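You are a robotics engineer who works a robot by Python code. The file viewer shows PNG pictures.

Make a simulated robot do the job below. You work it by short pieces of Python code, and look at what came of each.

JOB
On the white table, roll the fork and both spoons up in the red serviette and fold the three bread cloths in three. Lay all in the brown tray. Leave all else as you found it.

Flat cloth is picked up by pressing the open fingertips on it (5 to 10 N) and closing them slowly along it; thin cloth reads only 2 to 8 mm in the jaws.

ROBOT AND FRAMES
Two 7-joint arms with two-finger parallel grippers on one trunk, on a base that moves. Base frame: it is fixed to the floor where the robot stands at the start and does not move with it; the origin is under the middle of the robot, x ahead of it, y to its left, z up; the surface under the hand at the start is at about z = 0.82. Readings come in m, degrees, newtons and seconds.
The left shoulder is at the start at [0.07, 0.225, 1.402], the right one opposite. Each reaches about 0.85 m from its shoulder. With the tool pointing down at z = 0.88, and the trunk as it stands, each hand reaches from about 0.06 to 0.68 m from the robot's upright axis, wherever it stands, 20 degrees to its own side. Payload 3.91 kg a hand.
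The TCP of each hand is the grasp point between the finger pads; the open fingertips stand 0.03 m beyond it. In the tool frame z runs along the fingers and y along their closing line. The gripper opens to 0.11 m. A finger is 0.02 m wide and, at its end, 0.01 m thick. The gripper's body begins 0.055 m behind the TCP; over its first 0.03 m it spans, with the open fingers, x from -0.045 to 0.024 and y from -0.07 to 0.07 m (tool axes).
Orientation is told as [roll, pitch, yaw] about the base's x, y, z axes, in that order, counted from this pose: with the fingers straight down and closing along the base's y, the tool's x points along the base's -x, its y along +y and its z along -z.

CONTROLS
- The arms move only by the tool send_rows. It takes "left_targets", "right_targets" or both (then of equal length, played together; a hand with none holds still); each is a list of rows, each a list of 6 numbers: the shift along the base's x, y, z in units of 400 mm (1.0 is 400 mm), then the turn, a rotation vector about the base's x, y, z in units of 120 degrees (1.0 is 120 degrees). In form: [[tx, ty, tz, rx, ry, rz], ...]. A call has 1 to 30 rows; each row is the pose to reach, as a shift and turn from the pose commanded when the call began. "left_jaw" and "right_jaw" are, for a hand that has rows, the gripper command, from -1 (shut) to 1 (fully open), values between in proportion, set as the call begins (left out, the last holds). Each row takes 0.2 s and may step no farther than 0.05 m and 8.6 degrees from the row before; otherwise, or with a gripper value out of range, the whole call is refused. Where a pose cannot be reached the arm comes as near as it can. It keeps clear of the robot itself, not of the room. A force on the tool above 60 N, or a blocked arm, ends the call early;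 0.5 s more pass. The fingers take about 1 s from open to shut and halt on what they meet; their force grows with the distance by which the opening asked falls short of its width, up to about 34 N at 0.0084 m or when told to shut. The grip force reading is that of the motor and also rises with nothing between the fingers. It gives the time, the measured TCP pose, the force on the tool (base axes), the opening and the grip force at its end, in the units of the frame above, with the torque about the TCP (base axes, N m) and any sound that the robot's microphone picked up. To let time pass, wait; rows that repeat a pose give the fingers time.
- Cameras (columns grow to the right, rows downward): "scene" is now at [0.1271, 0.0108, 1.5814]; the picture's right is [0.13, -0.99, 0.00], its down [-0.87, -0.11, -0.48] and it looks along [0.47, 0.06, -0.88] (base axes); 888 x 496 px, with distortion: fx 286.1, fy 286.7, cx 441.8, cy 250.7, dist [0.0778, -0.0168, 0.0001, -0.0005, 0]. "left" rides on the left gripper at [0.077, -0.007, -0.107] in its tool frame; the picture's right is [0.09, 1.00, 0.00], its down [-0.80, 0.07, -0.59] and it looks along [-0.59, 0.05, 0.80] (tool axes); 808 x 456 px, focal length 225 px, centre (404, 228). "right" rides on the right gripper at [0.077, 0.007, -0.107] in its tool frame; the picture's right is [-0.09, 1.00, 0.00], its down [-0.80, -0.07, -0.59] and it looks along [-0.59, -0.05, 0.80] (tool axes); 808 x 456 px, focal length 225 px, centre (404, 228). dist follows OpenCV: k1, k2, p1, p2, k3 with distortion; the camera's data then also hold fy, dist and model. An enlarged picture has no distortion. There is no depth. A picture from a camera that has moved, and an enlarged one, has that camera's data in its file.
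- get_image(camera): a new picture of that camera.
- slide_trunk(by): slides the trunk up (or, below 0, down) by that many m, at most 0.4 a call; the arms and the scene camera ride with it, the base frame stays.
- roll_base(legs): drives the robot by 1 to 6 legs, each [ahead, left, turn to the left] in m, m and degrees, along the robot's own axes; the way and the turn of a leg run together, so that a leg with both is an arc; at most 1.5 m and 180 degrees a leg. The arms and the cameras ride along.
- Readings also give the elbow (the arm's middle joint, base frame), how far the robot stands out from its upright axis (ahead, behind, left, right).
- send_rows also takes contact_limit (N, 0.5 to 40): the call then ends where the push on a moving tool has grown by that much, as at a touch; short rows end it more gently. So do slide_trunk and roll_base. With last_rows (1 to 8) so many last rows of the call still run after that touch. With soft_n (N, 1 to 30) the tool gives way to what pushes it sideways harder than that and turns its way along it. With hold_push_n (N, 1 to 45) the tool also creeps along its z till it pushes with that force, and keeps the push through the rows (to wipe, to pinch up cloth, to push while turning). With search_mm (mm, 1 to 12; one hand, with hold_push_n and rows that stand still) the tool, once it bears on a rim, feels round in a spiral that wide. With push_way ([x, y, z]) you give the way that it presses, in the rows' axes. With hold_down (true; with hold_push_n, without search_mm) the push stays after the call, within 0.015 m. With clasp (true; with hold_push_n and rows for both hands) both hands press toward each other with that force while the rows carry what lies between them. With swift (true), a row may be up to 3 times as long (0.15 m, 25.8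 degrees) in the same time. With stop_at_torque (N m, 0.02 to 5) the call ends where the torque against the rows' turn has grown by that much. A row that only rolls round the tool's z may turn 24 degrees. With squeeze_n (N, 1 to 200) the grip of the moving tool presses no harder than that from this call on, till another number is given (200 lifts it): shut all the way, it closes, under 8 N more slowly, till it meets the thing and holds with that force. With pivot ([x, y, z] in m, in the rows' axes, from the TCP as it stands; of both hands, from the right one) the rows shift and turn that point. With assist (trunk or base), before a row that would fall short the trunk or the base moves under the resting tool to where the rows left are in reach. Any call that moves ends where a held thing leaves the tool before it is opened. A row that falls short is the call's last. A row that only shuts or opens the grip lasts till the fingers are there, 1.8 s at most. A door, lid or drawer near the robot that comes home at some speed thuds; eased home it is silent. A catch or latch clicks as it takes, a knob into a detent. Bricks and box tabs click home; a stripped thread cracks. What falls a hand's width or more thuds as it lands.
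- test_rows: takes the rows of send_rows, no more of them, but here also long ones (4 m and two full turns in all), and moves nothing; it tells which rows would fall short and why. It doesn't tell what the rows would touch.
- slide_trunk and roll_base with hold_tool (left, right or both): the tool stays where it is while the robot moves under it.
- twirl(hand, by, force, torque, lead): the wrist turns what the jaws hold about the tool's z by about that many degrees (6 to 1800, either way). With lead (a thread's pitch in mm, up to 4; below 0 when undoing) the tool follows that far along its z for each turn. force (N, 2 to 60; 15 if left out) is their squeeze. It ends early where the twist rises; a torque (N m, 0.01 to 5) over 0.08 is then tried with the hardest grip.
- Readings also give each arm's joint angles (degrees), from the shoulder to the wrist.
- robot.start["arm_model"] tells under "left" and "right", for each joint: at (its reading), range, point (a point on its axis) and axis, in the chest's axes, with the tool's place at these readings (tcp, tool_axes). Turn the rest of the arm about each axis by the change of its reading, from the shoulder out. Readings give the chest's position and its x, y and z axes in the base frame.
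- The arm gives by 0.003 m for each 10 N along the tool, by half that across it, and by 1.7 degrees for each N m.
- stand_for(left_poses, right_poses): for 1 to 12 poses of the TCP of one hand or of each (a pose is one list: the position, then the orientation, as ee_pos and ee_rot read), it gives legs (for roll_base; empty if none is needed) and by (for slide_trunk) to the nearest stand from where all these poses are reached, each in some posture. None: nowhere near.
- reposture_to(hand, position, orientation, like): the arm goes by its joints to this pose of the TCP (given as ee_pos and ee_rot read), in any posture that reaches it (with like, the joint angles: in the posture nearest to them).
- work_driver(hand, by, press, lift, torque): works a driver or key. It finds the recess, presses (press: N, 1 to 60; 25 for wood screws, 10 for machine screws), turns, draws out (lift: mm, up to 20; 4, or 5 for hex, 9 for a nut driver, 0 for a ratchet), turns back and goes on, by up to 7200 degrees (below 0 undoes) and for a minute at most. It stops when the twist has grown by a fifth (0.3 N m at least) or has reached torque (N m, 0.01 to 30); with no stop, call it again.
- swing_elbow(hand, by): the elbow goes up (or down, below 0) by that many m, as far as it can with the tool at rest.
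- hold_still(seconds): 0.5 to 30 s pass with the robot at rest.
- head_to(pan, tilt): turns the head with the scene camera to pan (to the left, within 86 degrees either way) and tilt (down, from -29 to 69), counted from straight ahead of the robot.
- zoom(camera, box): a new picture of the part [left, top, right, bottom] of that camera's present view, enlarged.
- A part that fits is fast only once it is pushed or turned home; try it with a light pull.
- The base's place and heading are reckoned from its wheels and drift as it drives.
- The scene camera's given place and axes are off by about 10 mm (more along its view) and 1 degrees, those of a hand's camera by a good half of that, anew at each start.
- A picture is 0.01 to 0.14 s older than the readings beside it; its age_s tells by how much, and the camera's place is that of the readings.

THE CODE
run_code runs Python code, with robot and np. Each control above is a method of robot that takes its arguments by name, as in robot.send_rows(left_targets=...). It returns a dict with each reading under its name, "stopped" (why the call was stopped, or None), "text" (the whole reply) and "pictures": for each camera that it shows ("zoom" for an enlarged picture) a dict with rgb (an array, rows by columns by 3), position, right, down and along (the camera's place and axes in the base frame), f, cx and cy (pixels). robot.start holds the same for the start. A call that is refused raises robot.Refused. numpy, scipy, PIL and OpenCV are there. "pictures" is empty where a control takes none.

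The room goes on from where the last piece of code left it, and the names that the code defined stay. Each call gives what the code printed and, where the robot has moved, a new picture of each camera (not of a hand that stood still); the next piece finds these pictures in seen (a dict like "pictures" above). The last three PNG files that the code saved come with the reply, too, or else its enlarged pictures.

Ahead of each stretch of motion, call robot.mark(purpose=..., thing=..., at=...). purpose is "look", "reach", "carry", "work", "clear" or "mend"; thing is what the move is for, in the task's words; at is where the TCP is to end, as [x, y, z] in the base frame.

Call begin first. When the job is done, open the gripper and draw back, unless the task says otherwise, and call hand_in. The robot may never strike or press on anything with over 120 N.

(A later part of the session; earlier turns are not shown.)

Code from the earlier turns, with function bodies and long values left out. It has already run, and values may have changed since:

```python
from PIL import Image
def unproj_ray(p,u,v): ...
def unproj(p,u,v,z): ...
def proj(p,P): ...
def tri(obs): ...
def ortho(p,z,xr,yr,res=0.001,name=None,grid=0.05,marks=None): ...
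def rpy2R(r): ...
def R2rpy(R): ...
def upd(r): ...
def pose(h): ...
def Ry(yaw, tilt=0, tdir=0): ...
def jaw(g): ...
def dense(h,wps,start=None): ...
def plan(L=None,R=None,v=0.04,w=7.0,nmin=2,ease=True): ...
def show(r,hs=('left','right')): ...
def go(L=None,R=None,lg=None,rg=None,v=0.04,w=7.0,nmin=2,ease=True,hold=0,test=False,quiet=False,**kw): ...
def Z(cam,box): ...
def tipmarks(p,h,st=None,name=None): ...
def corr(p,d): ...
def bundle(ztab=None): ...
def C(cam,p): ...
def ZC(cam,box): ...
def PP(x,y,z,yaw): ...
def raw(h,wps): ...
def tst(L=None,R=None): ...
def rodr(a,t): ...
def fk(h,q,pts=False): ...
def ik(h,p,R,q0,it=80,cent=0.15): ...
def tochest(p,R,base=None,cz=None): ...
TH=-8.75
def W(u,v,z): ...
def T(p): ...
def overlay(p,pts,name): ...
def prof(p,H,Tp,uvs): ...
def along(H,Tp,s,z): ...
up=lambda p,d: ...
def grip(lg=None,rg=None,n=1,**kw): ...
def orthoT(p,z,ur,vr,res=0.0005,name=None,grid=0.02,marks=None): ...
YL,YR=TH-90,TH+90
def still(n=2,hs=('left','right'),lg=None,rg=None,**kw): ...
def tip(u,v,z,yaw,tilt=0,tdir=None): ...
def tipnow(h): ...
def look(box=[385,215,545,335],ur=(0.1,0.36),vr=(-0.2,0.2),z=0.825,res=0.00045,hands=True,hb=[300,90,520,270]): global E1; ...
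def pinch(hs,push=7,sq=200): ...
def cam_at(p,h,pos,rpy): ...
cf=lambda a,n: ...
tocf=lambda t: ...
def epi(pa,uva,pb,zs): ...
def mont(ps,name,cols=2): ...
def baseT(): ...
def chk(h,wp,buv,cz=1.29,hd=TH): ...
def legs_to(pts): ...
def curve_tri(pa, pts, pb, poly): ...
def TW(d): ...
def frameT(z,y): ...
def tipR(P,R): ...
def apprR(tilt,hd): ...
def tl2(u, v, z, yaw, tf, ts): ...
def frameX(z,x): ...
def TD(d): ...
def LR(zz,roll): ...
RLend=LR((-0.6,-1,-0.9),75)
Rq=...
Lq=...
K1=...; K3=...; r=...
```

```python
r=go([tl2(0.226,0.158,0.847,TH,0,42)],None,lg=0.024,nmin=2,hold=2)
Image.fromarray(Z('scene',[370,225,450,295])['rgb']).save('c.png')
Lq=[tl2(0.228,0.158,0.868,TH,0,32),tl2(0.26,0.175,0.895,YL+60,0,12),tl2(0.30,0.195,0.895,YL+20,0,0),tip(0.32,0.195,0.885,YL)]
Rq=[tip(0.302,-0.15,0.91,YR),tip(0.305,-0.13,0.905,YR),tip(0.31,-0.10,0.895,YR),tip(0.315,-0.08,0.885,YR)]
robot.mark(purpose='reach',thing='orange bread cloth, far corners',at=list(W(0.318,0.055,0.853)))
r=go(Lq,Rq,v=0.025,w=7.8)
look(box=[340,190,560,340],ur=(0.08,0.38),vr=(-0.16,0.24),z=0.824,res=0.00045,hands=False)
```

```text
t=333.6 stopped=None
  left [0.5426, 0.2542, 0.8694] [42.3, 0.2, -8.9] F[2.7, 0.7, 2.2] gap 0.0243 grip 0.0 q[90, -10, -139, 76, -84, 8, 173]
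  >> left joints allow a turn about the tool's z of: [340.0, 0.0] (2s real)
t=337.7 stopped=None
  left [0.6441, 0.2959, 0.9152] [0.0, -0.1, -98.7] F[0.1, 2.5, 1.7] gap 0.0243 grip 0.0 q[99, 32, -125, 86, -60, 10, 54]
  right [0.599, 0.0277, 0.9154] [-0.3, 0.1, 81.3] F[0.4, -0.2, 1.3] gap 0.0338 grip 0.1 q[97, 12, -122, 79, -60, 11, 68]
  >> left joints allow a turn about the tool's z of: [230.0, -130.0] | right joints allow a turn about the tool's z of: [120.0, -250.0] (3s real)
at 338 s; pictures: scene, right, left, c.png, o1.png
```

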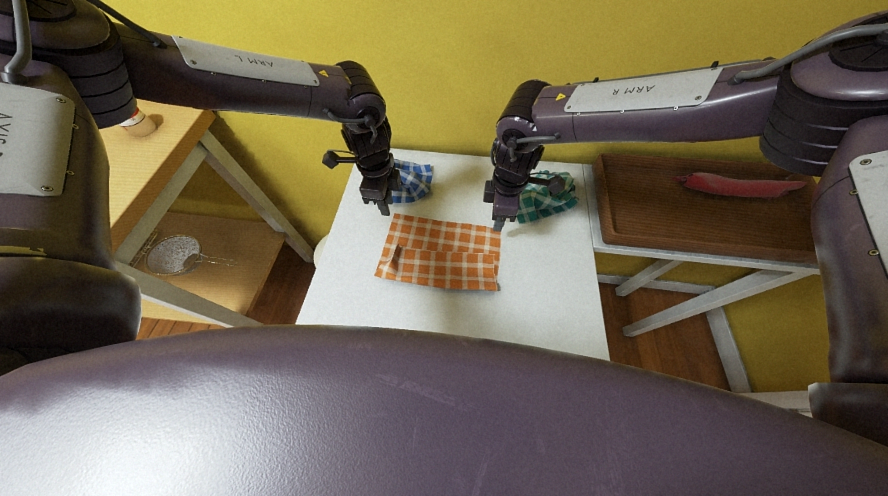

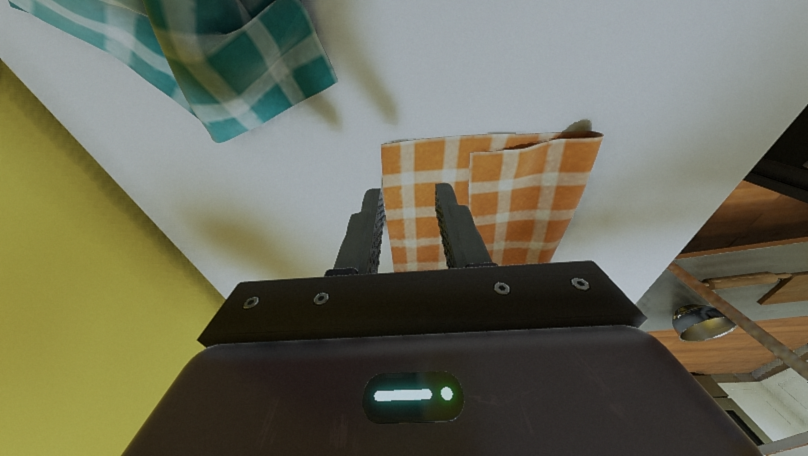

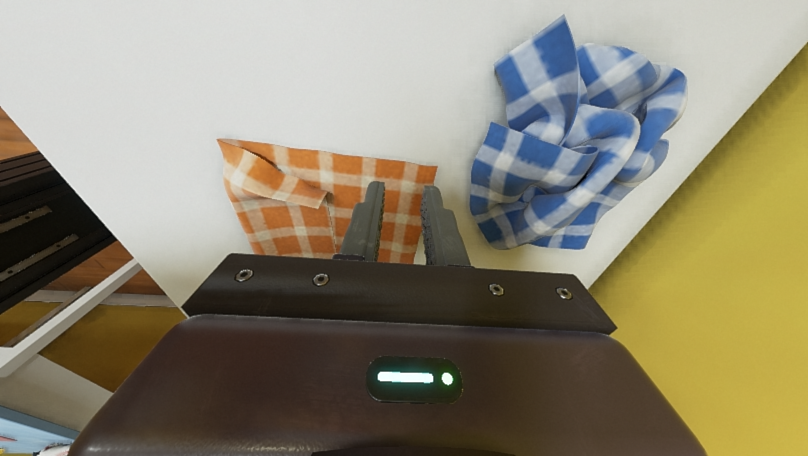

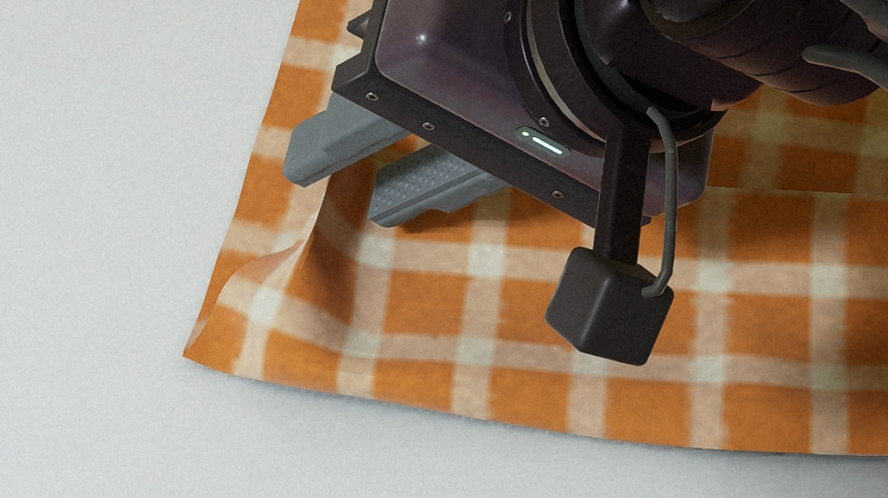

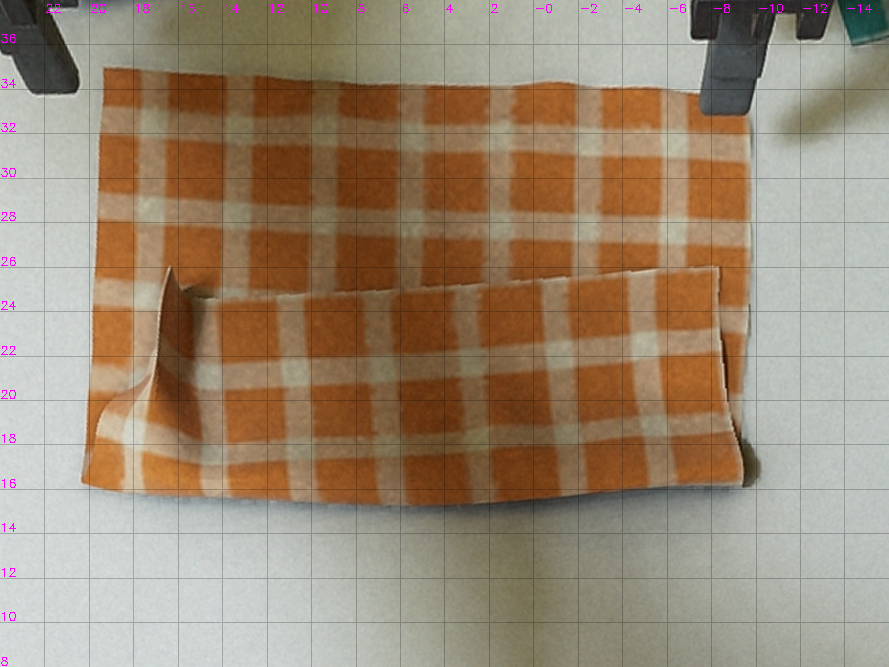

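```python
K1=ZC('scene',[365,225,445,295]);K3=ZC('left',[210,125,360,235])
Image.fromarray(K3['rgb']).save('b.png');Image.fromarray(K1['rgb']).save('a.png')
```

```text
at 338 s; pictures: b.png, a.png
```

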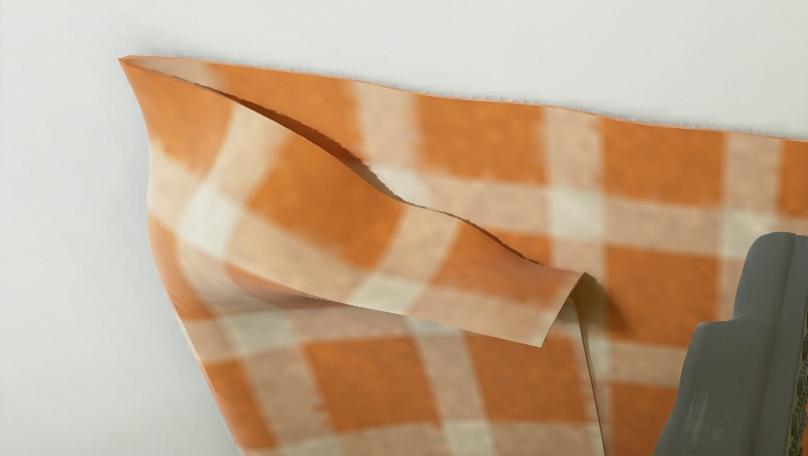

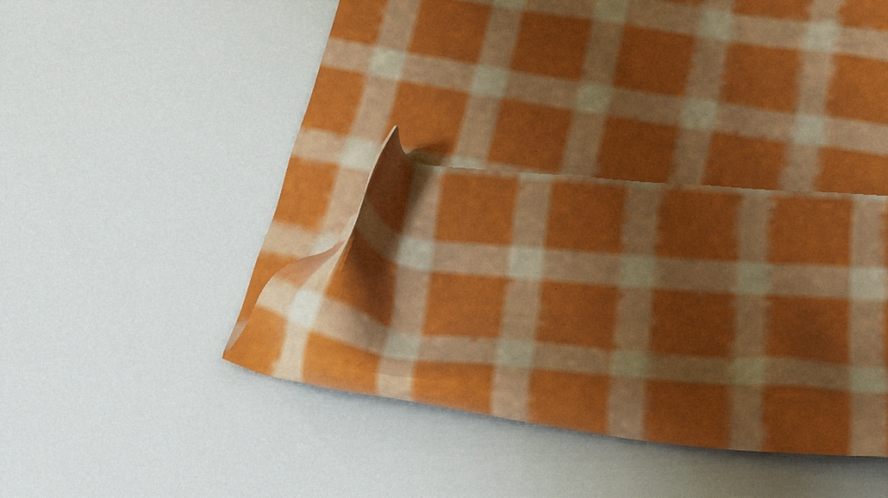

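```python
X,e=tri([(K1,395,126),(K3,541,346)]);print('crest end',T(X).round(4),e)
X,e=tri([(K1,362,205),(K3,380,309)]);print('crest mid',T(X).round(4),e)
for uv in [(585,272),(530,262),(460,218),(405,202),(330,148),(120,59),(585,350),(600,430)]: print(uv,T(unproj(K3,*uv,0.825)).round(4))
print(T(np.array(K3['position'])))
```

```text
crest end [0.2462 0.1572 0.8493] [array([-0. , -0.3]), array([-0.5, -0.4])]
crest mid [0.214  0.1626 0.8489] [array([-1.9,  0.9]), array([2.3, 2.3])]
(585, 272) [0.2498 0.1625 0.825 ]
(530, 262) [0.2374 0.164  0.825 ]
(460, 218) [0.2234 0.1737 0.825 ]
(405, 202) [0.2119 0.1765 0.825 ]
(330, 148) [0.1987 0.1876 0.825 ]
(120, 59) [0.1615 0.2027 0.825 ]
(585, 350) [0.2474 0.1408 0.825 ]
(600, 430) [0.2486 0.1161 0.825 ]
[0.3129 0.2701 1.0208]
at 338 s; pictures: none, as the robot has not moved
```

```python
robot.mark(purpose='mend',thing='orange bread cloth, curled corner',at=list(W(0.233,0.185,0.858)))
r=go([tip(0.26,0.198,0.868,YL),tip(0.234,0.185,0.845,YL),tip(0.233,0.160,0.838,YL),tip(0.233,0.150,0.830,YL)],None,lg=0.008,v=0.016)
K1=ZC('scene',[365,225,445,295]);K3=ZC('left',[300,90,520,270])
Image.fromarray(K3['rgb']).save('b.png');Image.fromarray(K1['rgb']).save('a.png')
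```

```text
t=340.6 stopped=None
  left [0.5506, 0.2651, 0.8595] [-0.3, 0.2, -98.7] F[1.9, 1.8, 2.3] gap 0.0019 grip 0.0 q[90, 34, -122, 99, -58, -5, 64]
  >> left joints allow a turn about the tool's z of: [240.0, -120.0] (5s real)
at 341 s; pictures: scene, left, b.png, a.png
```

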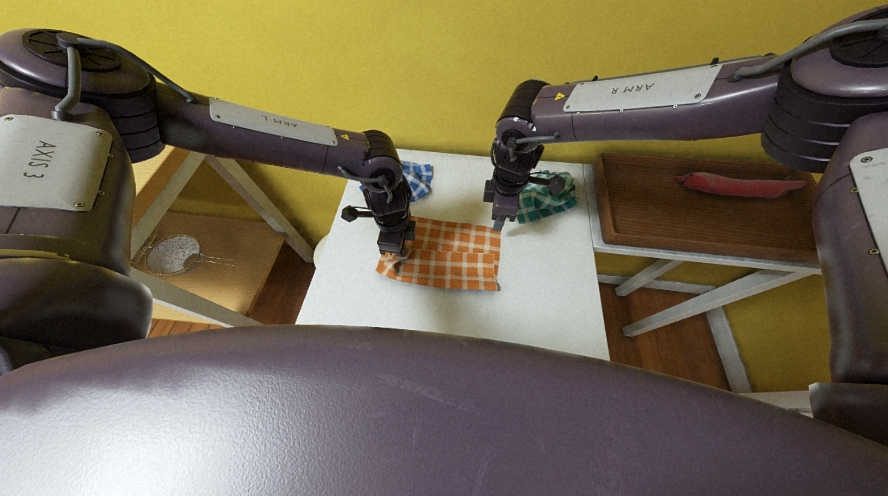

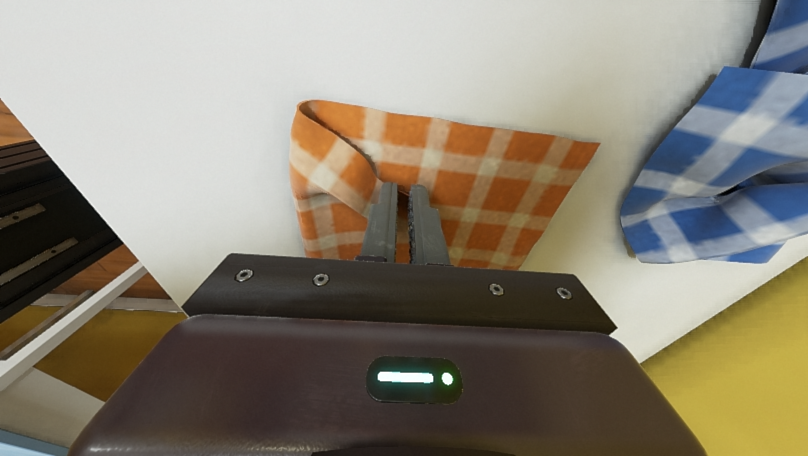

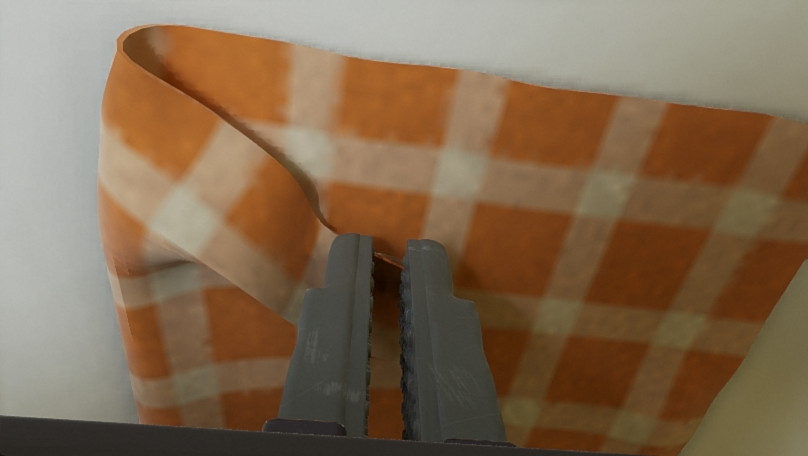

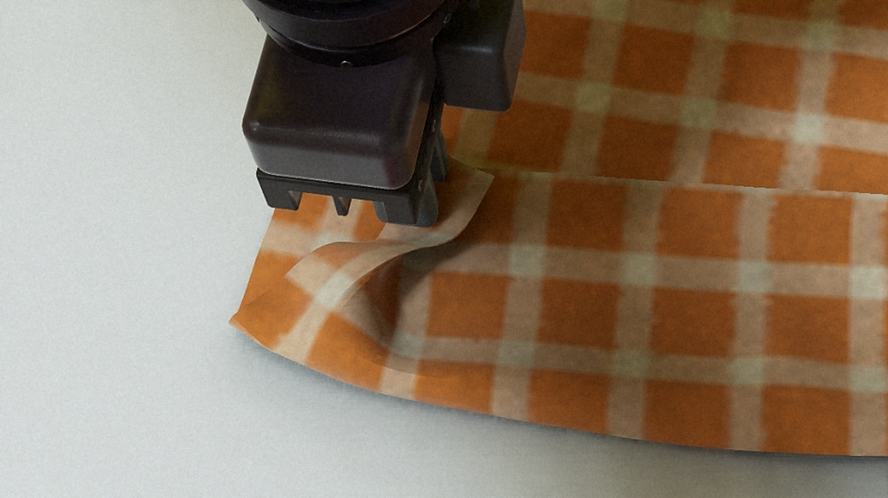

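```python
K2=ZC('right',[330,90,520,230]);print(T(unproj(C('right',robot.get_image(camera='right')['pictures']['right']),382,144,0.822)))
robot.mark(purpose='reach',thing='orange bread cloth, far corners',at=list(W(0.314,-0.084,0.853)))
r=go(None,[tip(0.314,-0.084,0.84,YR-2),tip(0.314,-0.084,0.823,YR-2)],v=0.025)
r=pinch(('right',))
robot.mark(purpose='mend',thing='orange bread cloth, curled corner',at=list(W(0.233,0.19,0.856)))
r=go([tip(0.233,0.152,0.8275,YL),tip(0.234,0.168,0.8265,YL),tip(0.235,0.186,0.8262,YL)],None,v=0.01)
K1=ZC('scene',[365,225,445,295]);K3=ZC('left',[300,90,520,270])
Image.fromarray(K3['rgb']).save('b.png');Image.fromarray(K1['rgb']).save('a.png')
```

```text
[ 0.3374 -0.0974  0.822 ]
t=342.5 stopped=None
  right [0.5959, 0.0211, 0.8527] [0.0, 0.3, 79.5] F[1.1, 1.0, 2.9] gap 0.0338 grip 0.1 q[90, 10, -126, 73, -55, 9, 68]
  >> right joints allow a turn about the tool's z of: [120.0, -250.0] (3s real)
t=343.3 stopped=None
  right [0.596, 0.0208, 0.8523] [-0.1, 0.2, 79.5] F[1.6, 0.7, 7.4] gap 0.0338 grip 0.0 q[90, 10, -126, 73, -55, 9, 68]
t=344.7 stopped=None
  right [0.5958, 0.0205, 0.8521] [-0.1, 0.2, 79.4] F[0.3, -0.1, 8.1] gap 0.0023 grip 33.6 q[89, 10, -126, 73, -55, 9, 68]
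t=346.0 stopped=None
  left [0.5591, 0.3006, 0.8561] [0.2, -0.2, -98.7] F[2.6, 1.9, 0.5] gap 0.0076 grip 0.0 q[90, 39, -123, 99, -57, -5, 58]
  >> left joints allow a turn about the tool's z of: [240.0, -120.0] (3s real)
at 346 s; pictures: scene, right, left, b.png, a.png
```

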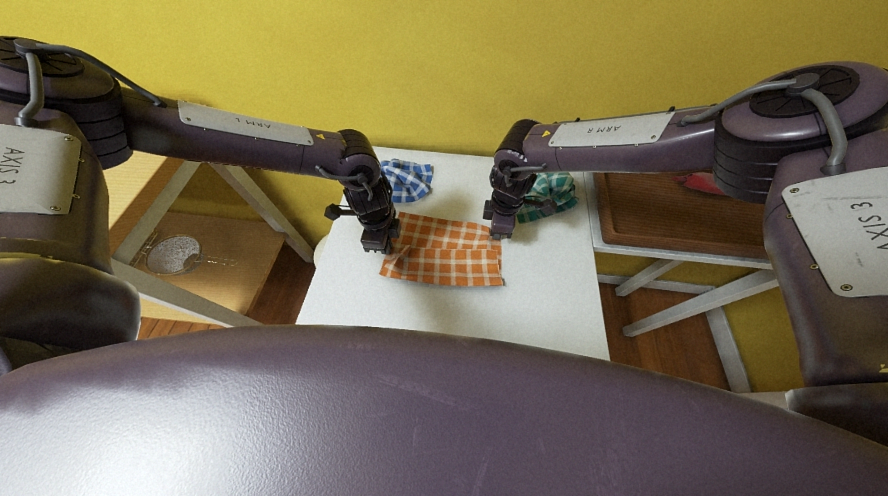

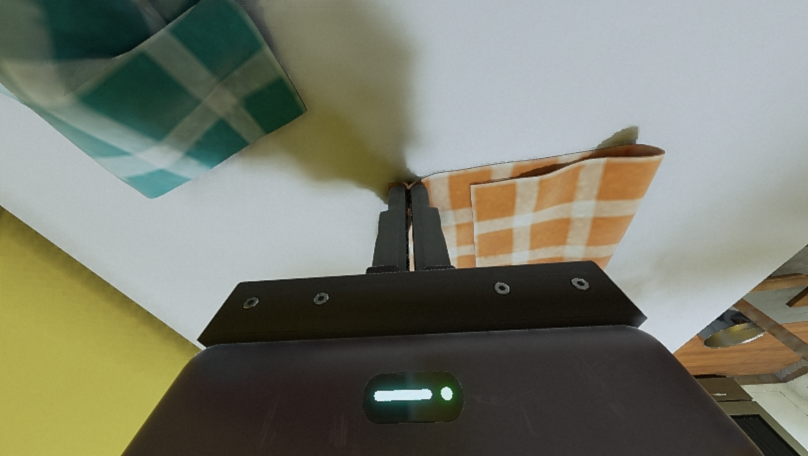

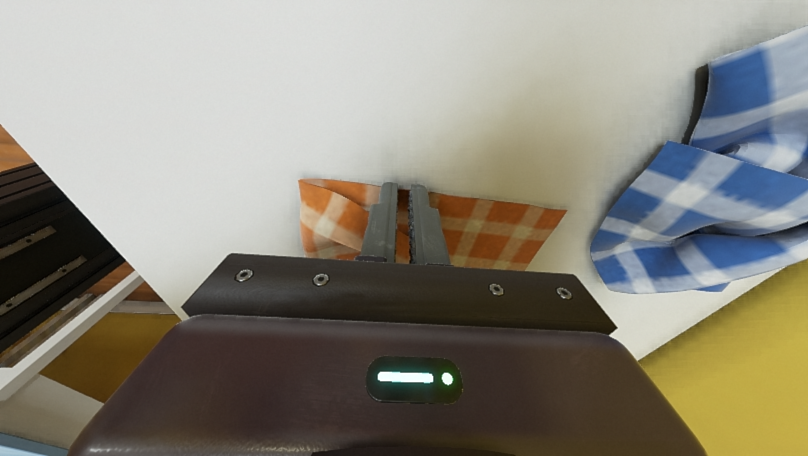

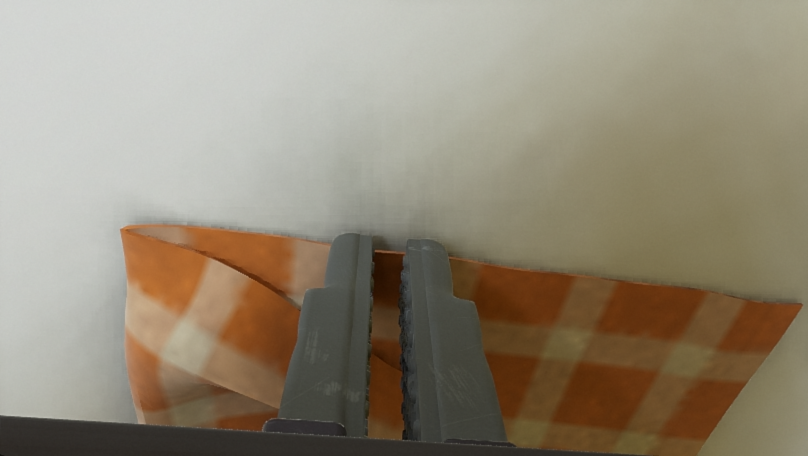

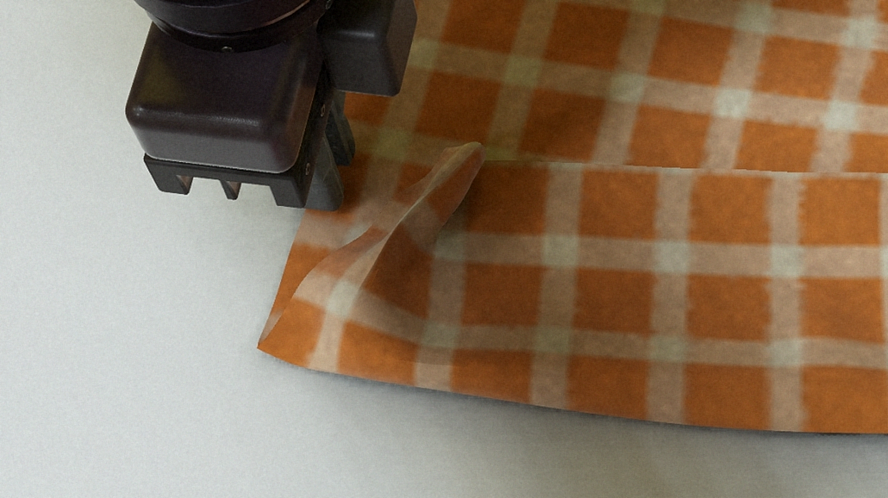

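```python
for uv in [(447,148),(410,190),(370,228),(310,275)]: print(uv,T(unproj(K1,*uv,0.825)).round(4))
r=go([tl2(0.238,0.182,0.845,YL,0,-8),tl2(0.242,0.165,0.858,YL,0,-22)],None,v=0.02)
K1=ZC('scene',[365,225,445,295]);K3=ZC('left',[300,90,520,270])
Image.fromarray(K3['rgb']).save('b.png');Image.fromarray(K1['rgb']).save('a.png')
look(box=[340,190,560,340],ur=(0.08,0.38),vr=(-0.16,0.24),z=0.824,res=0.00045,hands=False)
```

```text
(447, 148) [0.2519 0.1431 0.825 ]
(410, 190) [0.2334 0.1528 0.825 ]
(370, 228) [0.2167 0.1637 0.825 ]
(310, 275) [0.1959 0.1805 0.825 ]
t=347.4 stopped=None
  left [0.5639, 0.2898, 0.8858] [-0.4, -22.1, -98.6] F[2.0, 2.1, 1.7] gap 0.0076 grip 0.1 q[90, 53, -120, 101, -44, 10, 47]
  >> left joints allow a turn about the tool's z of: [230.0, -130.0] (4s real)
at 347 s; pictures: scene, left, b.png, a.png, o1.png
```

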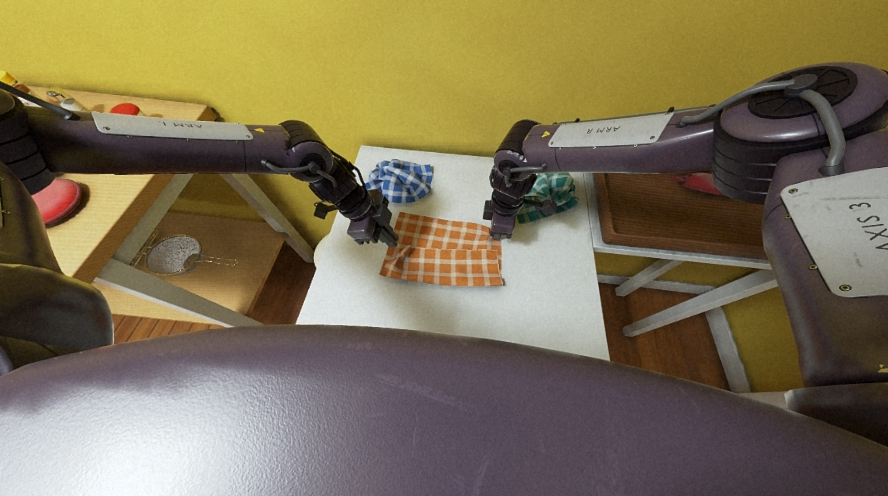

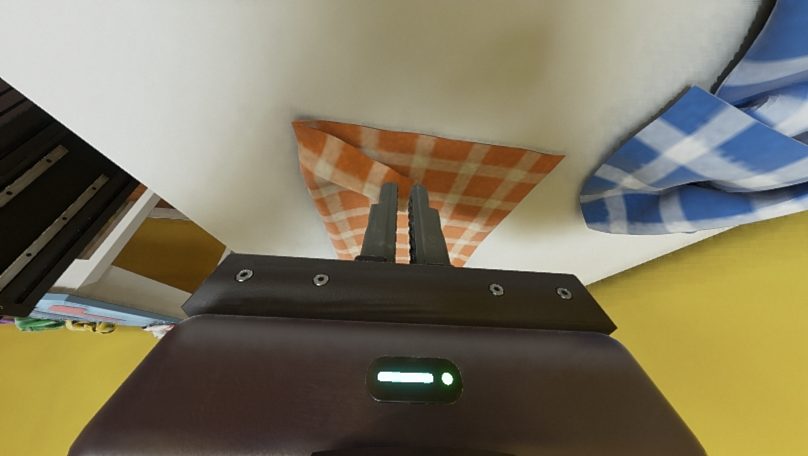

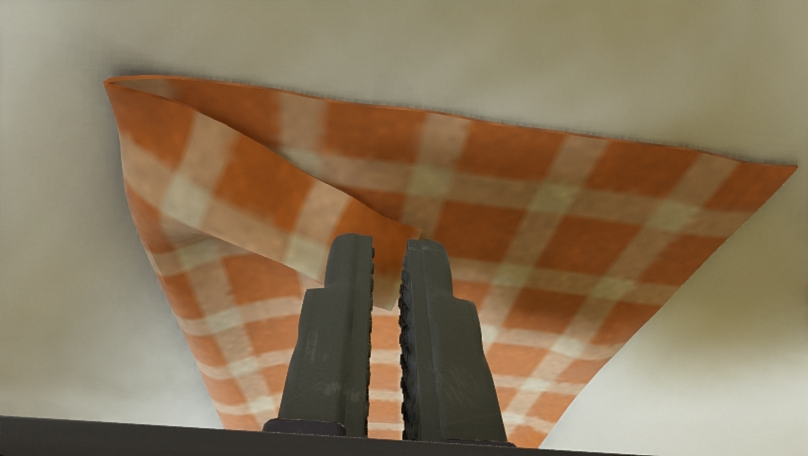

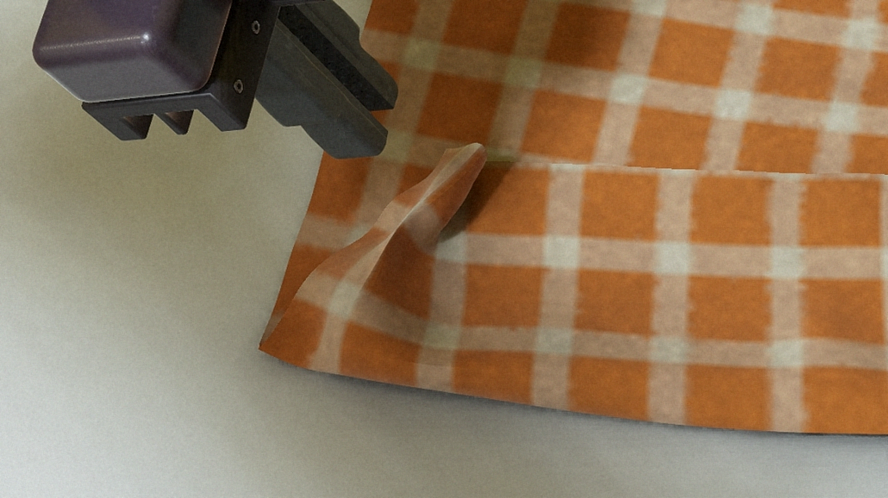

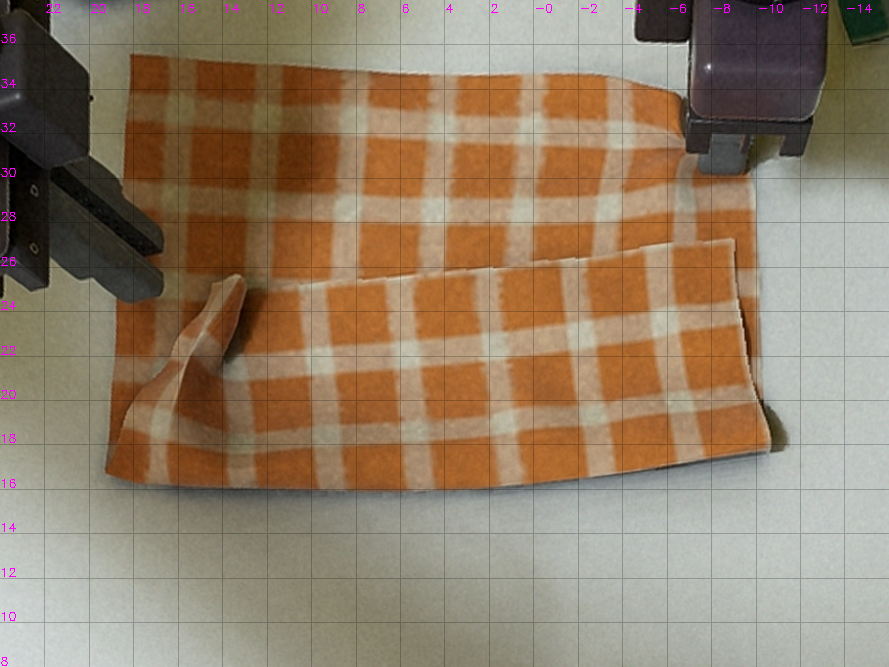

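```python
L0=[tl2(0.29,0.17,0.865,YL-2,0,-10),tip(0.33,0.170,0.845,YL-4),tip(0.33,0.170,0.823,YL-4)]
path=[(0.29,0.89,0),(0.20,0.99,5),(0.11,1.075,10),(0.075,1.095,12),(0.09,1.06,10),(0.17,0.995,6),(0.26,0.915,0),(0.315,0.872,-10),(0.28,0.885,0),(0.24,0.88,12),(0.2,0.84,30)]
Lp=[tip(u,0.163,z,YL,t) for u,z,t in path];Rp=[tip(u,-0.089,z,YR,t) for u,z,t in path]
p_,R_=pose('right')
t_=tst(L0+Lp,[(p_,R_)]*3+Rp)
for u,z,t in path[2:5]: print(chk('left',tip(u,0.163,z,YL,t),baseT()[0]),chk('right',tip(u,-0.089,z,YR,t),baseT()[0]))
```

```text
left hand would fall short: row 6, 7, 8, 9 (row 6: joint 4, 5 at its end (1 is at the shoulder); short by 0.022 m and 1.0 degrees; another posture of the arm reaches the last pose; with assist the robot looks for a place from which the rows are in reach)
right hand would fall short: row 7 (row 7: joint 4, 5 at its end (1 is at the shoulder); short by 0.016 m and 1.0 degrees; another posture of the arm reaches the last pose; with assist the robot looks for a place from which the rows are in reach)
l e=0.032 a=5.3 margin 0(j4) q=[129, 54, -108, 144, -79, 14, 94] r e=0.000 a=0.0 margin 3(j4) q=[130, 28, -106, 141, -69, 16, 112]
l e=0.080 a=14.2 margin 0(j4) q=[133, 59, -99, 144, -82, 23, 99] r e=0.024 a=3.7 margin 0(j4) q=[133, 28, -97, 144, -71, 21, 122]
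l e=0.056 a=9.6 margin 0(j4) q=[126, 56, -107, 144, -79, 11, 97] r e=0.002 a=0.3 margin 0(j4) q=[128, 26, -105, 144, -68, 13, 117]
at 347 s; pictures: scene
```

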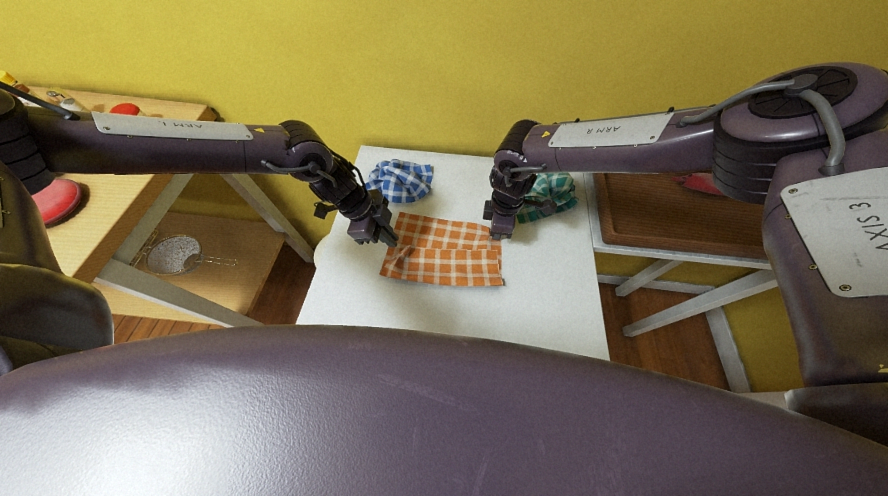

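```python
for tt in (-10,-20,-30):
    path=[(0.29,0.89,0),(0.20,0.99,tt*0.4),(0.11,1.075,tt*0.9),(0.07,1.09,tt),(0.085,1.055,tt),(0.17,0.99,tt),(0.26,0.915,-12),(0.315,0.872,-10),(0.28,0.885,0),(0.24,0.88,12),(0.2,0.84,30)]
    Lp=[tip(u,0.163,z,YL,t) for u,z,t in path];Rp=[tip(u,-0.089,z,YR,t) for u,z,t in path]
    print(tt);t_=tst(L0+Lp,[(p_,R_)]*3+Rp)
    for u,z,t in path[3:4]: print(chk('left',tip(u,0.163,z,YL,t),baseT()[0]),chk('right',tip(u,-0.089,z,YR,t),baseT()[0]))
for t in (0,10,20): print(t,chk('left',tip(0.08,0.17,0.823,YL,t),baseT()[0]),chk('right',tip(0.08,-0.095,0.823,YR,t),baseT()[0]))
```

```text
-10
every row is in reach
l e=0.000 a=0.0 margin 2(j4) q=[134, 51, -113, 142, -77, 36, 87] r e=0.000 a=0.0 margin 9(j4) q=[128, 31, -105, 135, -68, 36, 105]
-20
every row is in reach
l e=0.000 a=0.0 margin 7(j5) q=[133, 47, -119, 134, -77, 43, 81] r e=0.000 a=0.0 margin 16(j4) q=[126, 30, -109, 128, -67, 44, 98]
-30
every row is in reach
l e=0.000 a=0.0 margin 8(j5) q=[132, 41, -124, 126, -76, 51, 75] r e=0.000 a=0.0 margin 17(j5) q=[124, 27, -114, 121, -67, 53, 92]
0 l e=0.000 a=0.0 margin 15(j5) q=[65, 54, -103, 124, -69, -31, 67] r e=0.000 a=0.0 margin 15(j5) q=[75, 28, -113, 118, -69, -26, 88]
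10 l e=0.000 a=0.0 margin 15(j4) q=[51, 59, -94, 129, -65, -47, 61] r e=0.000 a=0.0 margin 13(j5) q=[72, 27, -114, 122, -71, -41, 93]
20 l e=0.000 a=0.0 margin 11(j4) q=[35, 66, -88, 133, -38, -62, 34] r e=0.000 a=0.0 margin 8(j5) q=[69, 24, -117, 124, -76, -55, 103]
at 347 s; pictures: scene
```

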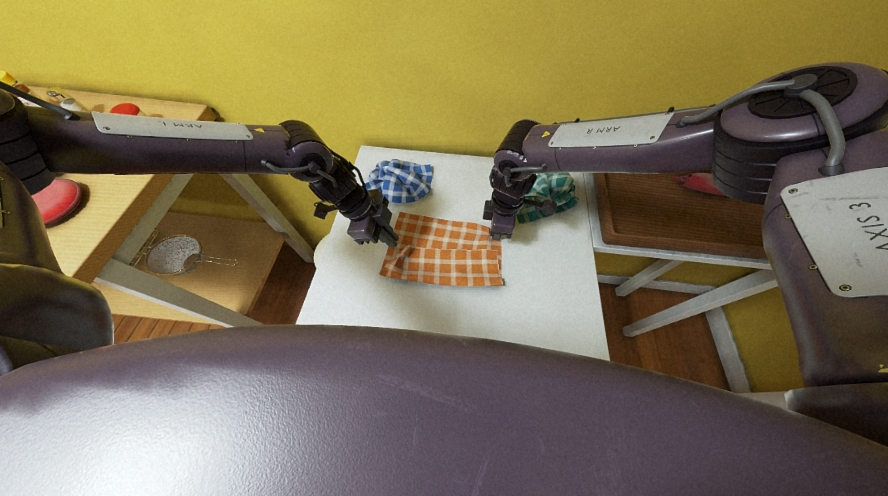

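```python
robot.mark(purpose='mend',thing='orange bread cloth, first fold again',at=list(W(0.075,0.037,1.12)))
r=go(L0,None,lg=0.034,v=0.025)
Image.fromarray(Z('left',[300,90,520,270])['rgb']).save('b.png')
r=pinch(('left',))
if r['left_finger_gap']>0.001:
    path=[(0.295,0.89,-2),(0.205,0.99,-9),(0.115,1.075,-18),(0.075,1.10,-20)]
    Lp=[tip(u+(0.008 if k==0 else 0),0.165,z,YL,t) for k,(u,z,t) in enumerate(path)];Rp=[tip(u,-0.087,z,YR,t) for u,z,t in path]
    r=go(Lp,Rp,v=0.035,hold=1)
    K1=ZC('scene',[300,170,600,345]);Image.fromarray(K1['rgb']).save('a.png')
```

```text
t=349.1 stopped=None
  left [0.6494, 0.2692, 0.8526] [0.3, 0.2, -102.9] F[3.2, 2.4, -0.9] gap 0.0334 grip 0.0 q[89, 25, -124, 75, -56, 7, 48]
  >> left joints allow a turn about the tool's z of: [230.0, -140.0] (6s real)
t=349.8 stopped=None
  left [0.6495, 0.2691, 0.8519] [0.2, 0.1, -102.9] F[0.7, 0.6, 8.6] gap 0.0334 grip 0.0 q[88, 25, -124, 74, -56, 7, 48]
t=351.2 stopped=None
  left [0.6503, 0.2685, 0.852] [0.2, 0.1, -102.8] F[2.3, 1.2, 8.3] gap 0.0023 grip 34.8 q[88, 25, -124, 74, -56, 7, 48]
t=354.8 stopped=None
  left [0.4075, 0.3031, 1.125] [-19.9, -0.2, -98.8] F[0.7, 1.2, 1.6] gap 0.0023 grip 34.2 q[137, 46, -122, 133, -76, 45, 79]
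  right [0.3682, 0.0532, 1.126] [19.9, 0.2, 81.3] F[0.4, 2.1, 2.9] gap 0.0019 grip 34.0 q[126, 30, -108, 126, -70, 45, 97]
  >> left joints allow a turn about the tool's z of: [250.0, -90.0] | right joints allow a turn about the tool's z of: [70.0, -280.0] (14s real)
at 356 s; pictures: scene, right, left, b.png, a.png
```

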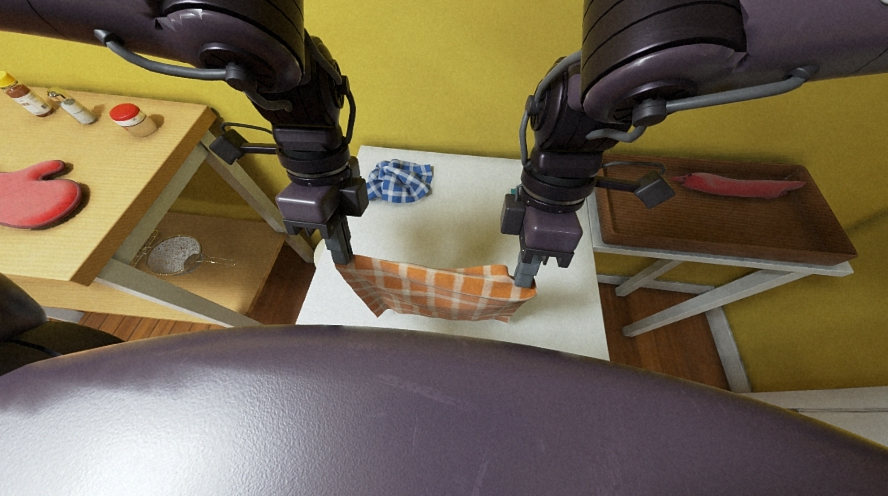

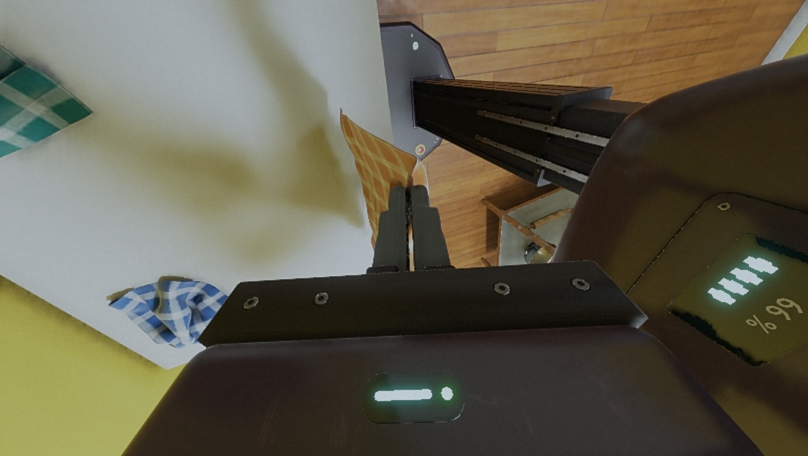

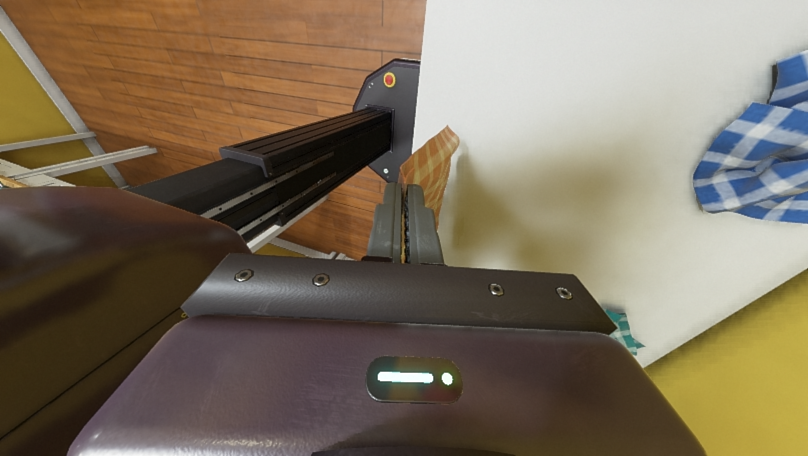

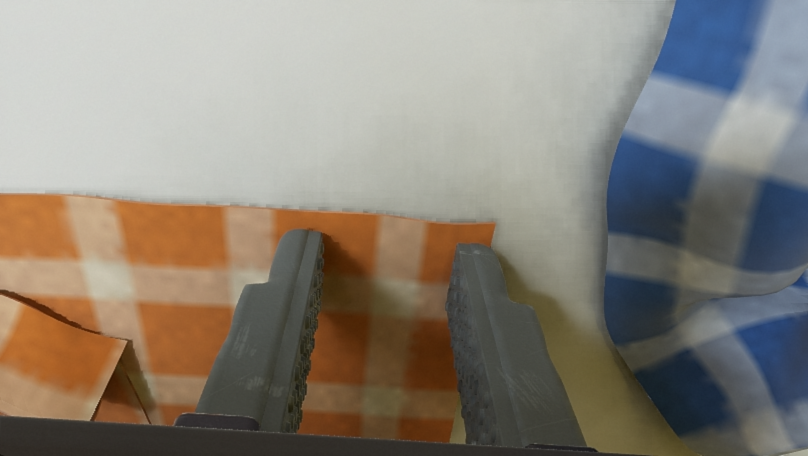

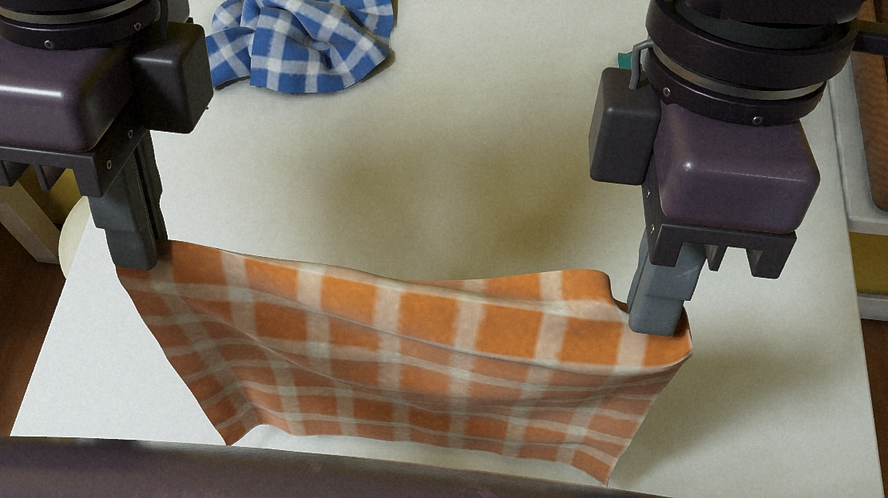

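```python
path=[(0.068,1.075,-20),(0.092,1.045,-20),(0.165,0.985,-19),(0.245,0.917,-15),(0.288,0.876,-12)]
Lp=[tip(u,0.167,z,YL,t) for u,z,t in path];Rp=[tip(u,-0.089,z,YR,t) for u,z,t in path]
robot.mark(purpose='mend',thing='orange bread cloth, first fold again',at=list(W(0.29,0.039,0.905)))
r=go(Lp,Rp,v=0.025)
look(box=[340,200,560,345],ur=(0.02,0.36),vr=(-0.16,0.24),z=0.823,res=0.00045,hands=False)
```

```text
t=359.6 stopped=None
  left [0.6134, 0.2722, 0.9049] [-12.0, 0.1, -98.8] F[1.7, 3.6, 0.4] gap 0.0023 grip 34.2 q[97, 23, -128, 78, -64, 23, 54]
  right [0.575, 0.0195, 0.9048] [12.1, -0.1, 81.4] F[-0.8, 2.7, 2.8] gap 0.0023 grip 33.8 q[96, 9, -127, 73, -62, 27, 65]
  >> left joints allow a turn about the tool's z of: [230.0, -130.0] | right joints allow a turn about the tool's z of: [120.0, -250.0] (14s real)
at 360 s; pictures: scene, right, left, o1.png
```

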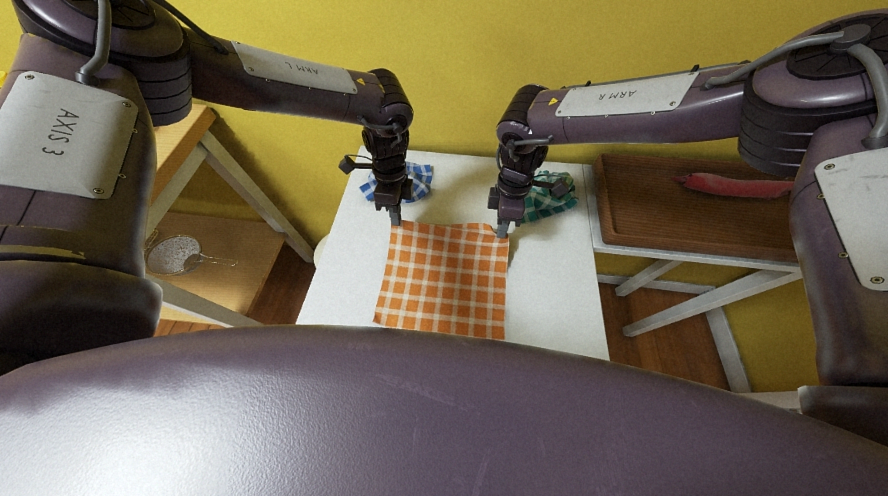

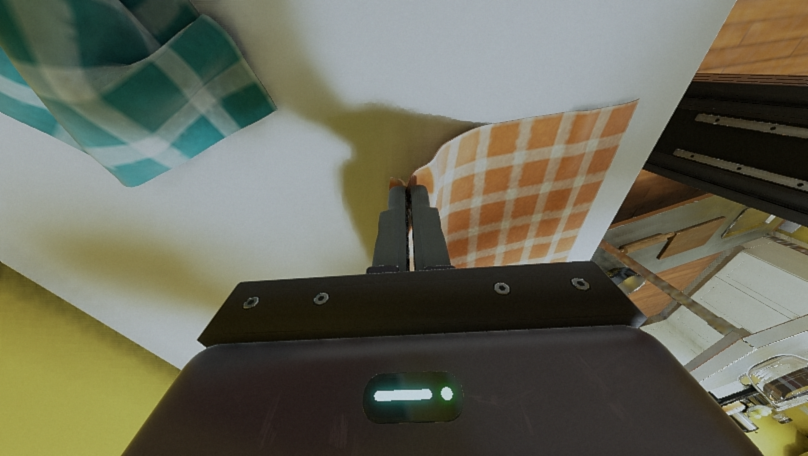

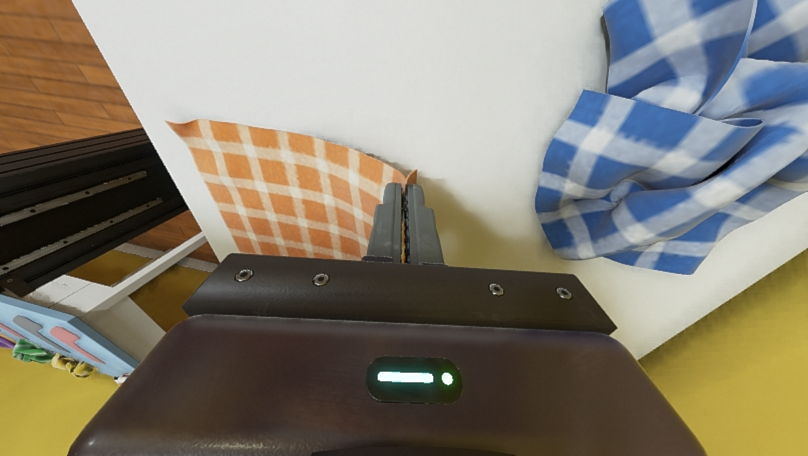

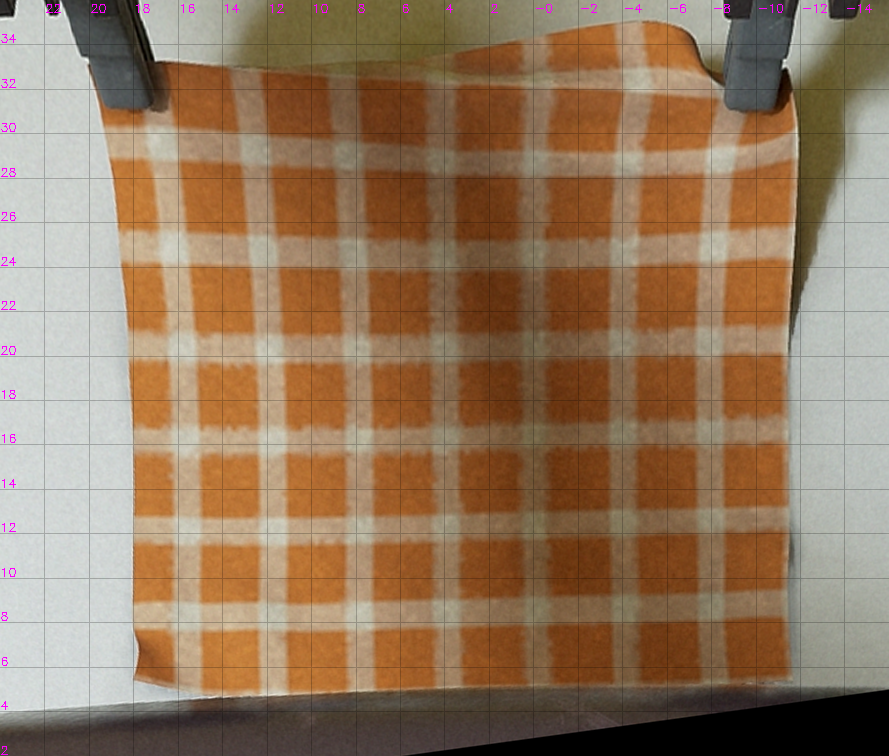

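```python
path=[(0.262,0.885,0),(0.232,0.877,14),(0.208,0.855,26),(0.196,0.838,30)]
Lp=[tip(u-0.002,0.167,z,YL,t) for u,z,t in path];Rp=[tip(u+0.002,v,z,YR,t) for (u,z,t),v in zip(path,[-0.093,-0.096,-0.098,-0.099])]
robot.mark(purpose='work',thing='orange bread cloth',at=list(W(0.18,0.035,0.864)))
r=go(Lp,Rp,v=0.018,w=6)
look(box=[340,200,560,345],ur=(0.02,0.32),vr=(-0.16,0.24),z=0.826,res=0.00045)
```

```text
t=362.2 stopped=None
  left [0.4997, 0.2883, 0.8656] [30.0, -0.4, -98.5] F[-0.6, -3.8, -0.5] gap 0.0023 grip 33.5 q[82, 52, -127, 125, -34, -54, 51]
  right [0.4633, 0.0277, 0.865] [-29.8, -0.7, 81.3] F[2.5, 3.9, 1.8] gap 0.0019 grip 34.1 q[88, 21, -129, 118, -54, -49, 91]
  >> left joints allow a turn about the tool's z of: [240.0, -290.0] | right joints allow a turn about the tool's z of: [300.0, -280.0] (10s real)
at 362 s; pictures: scene, right, left, o1.png, a.png, b.png
```

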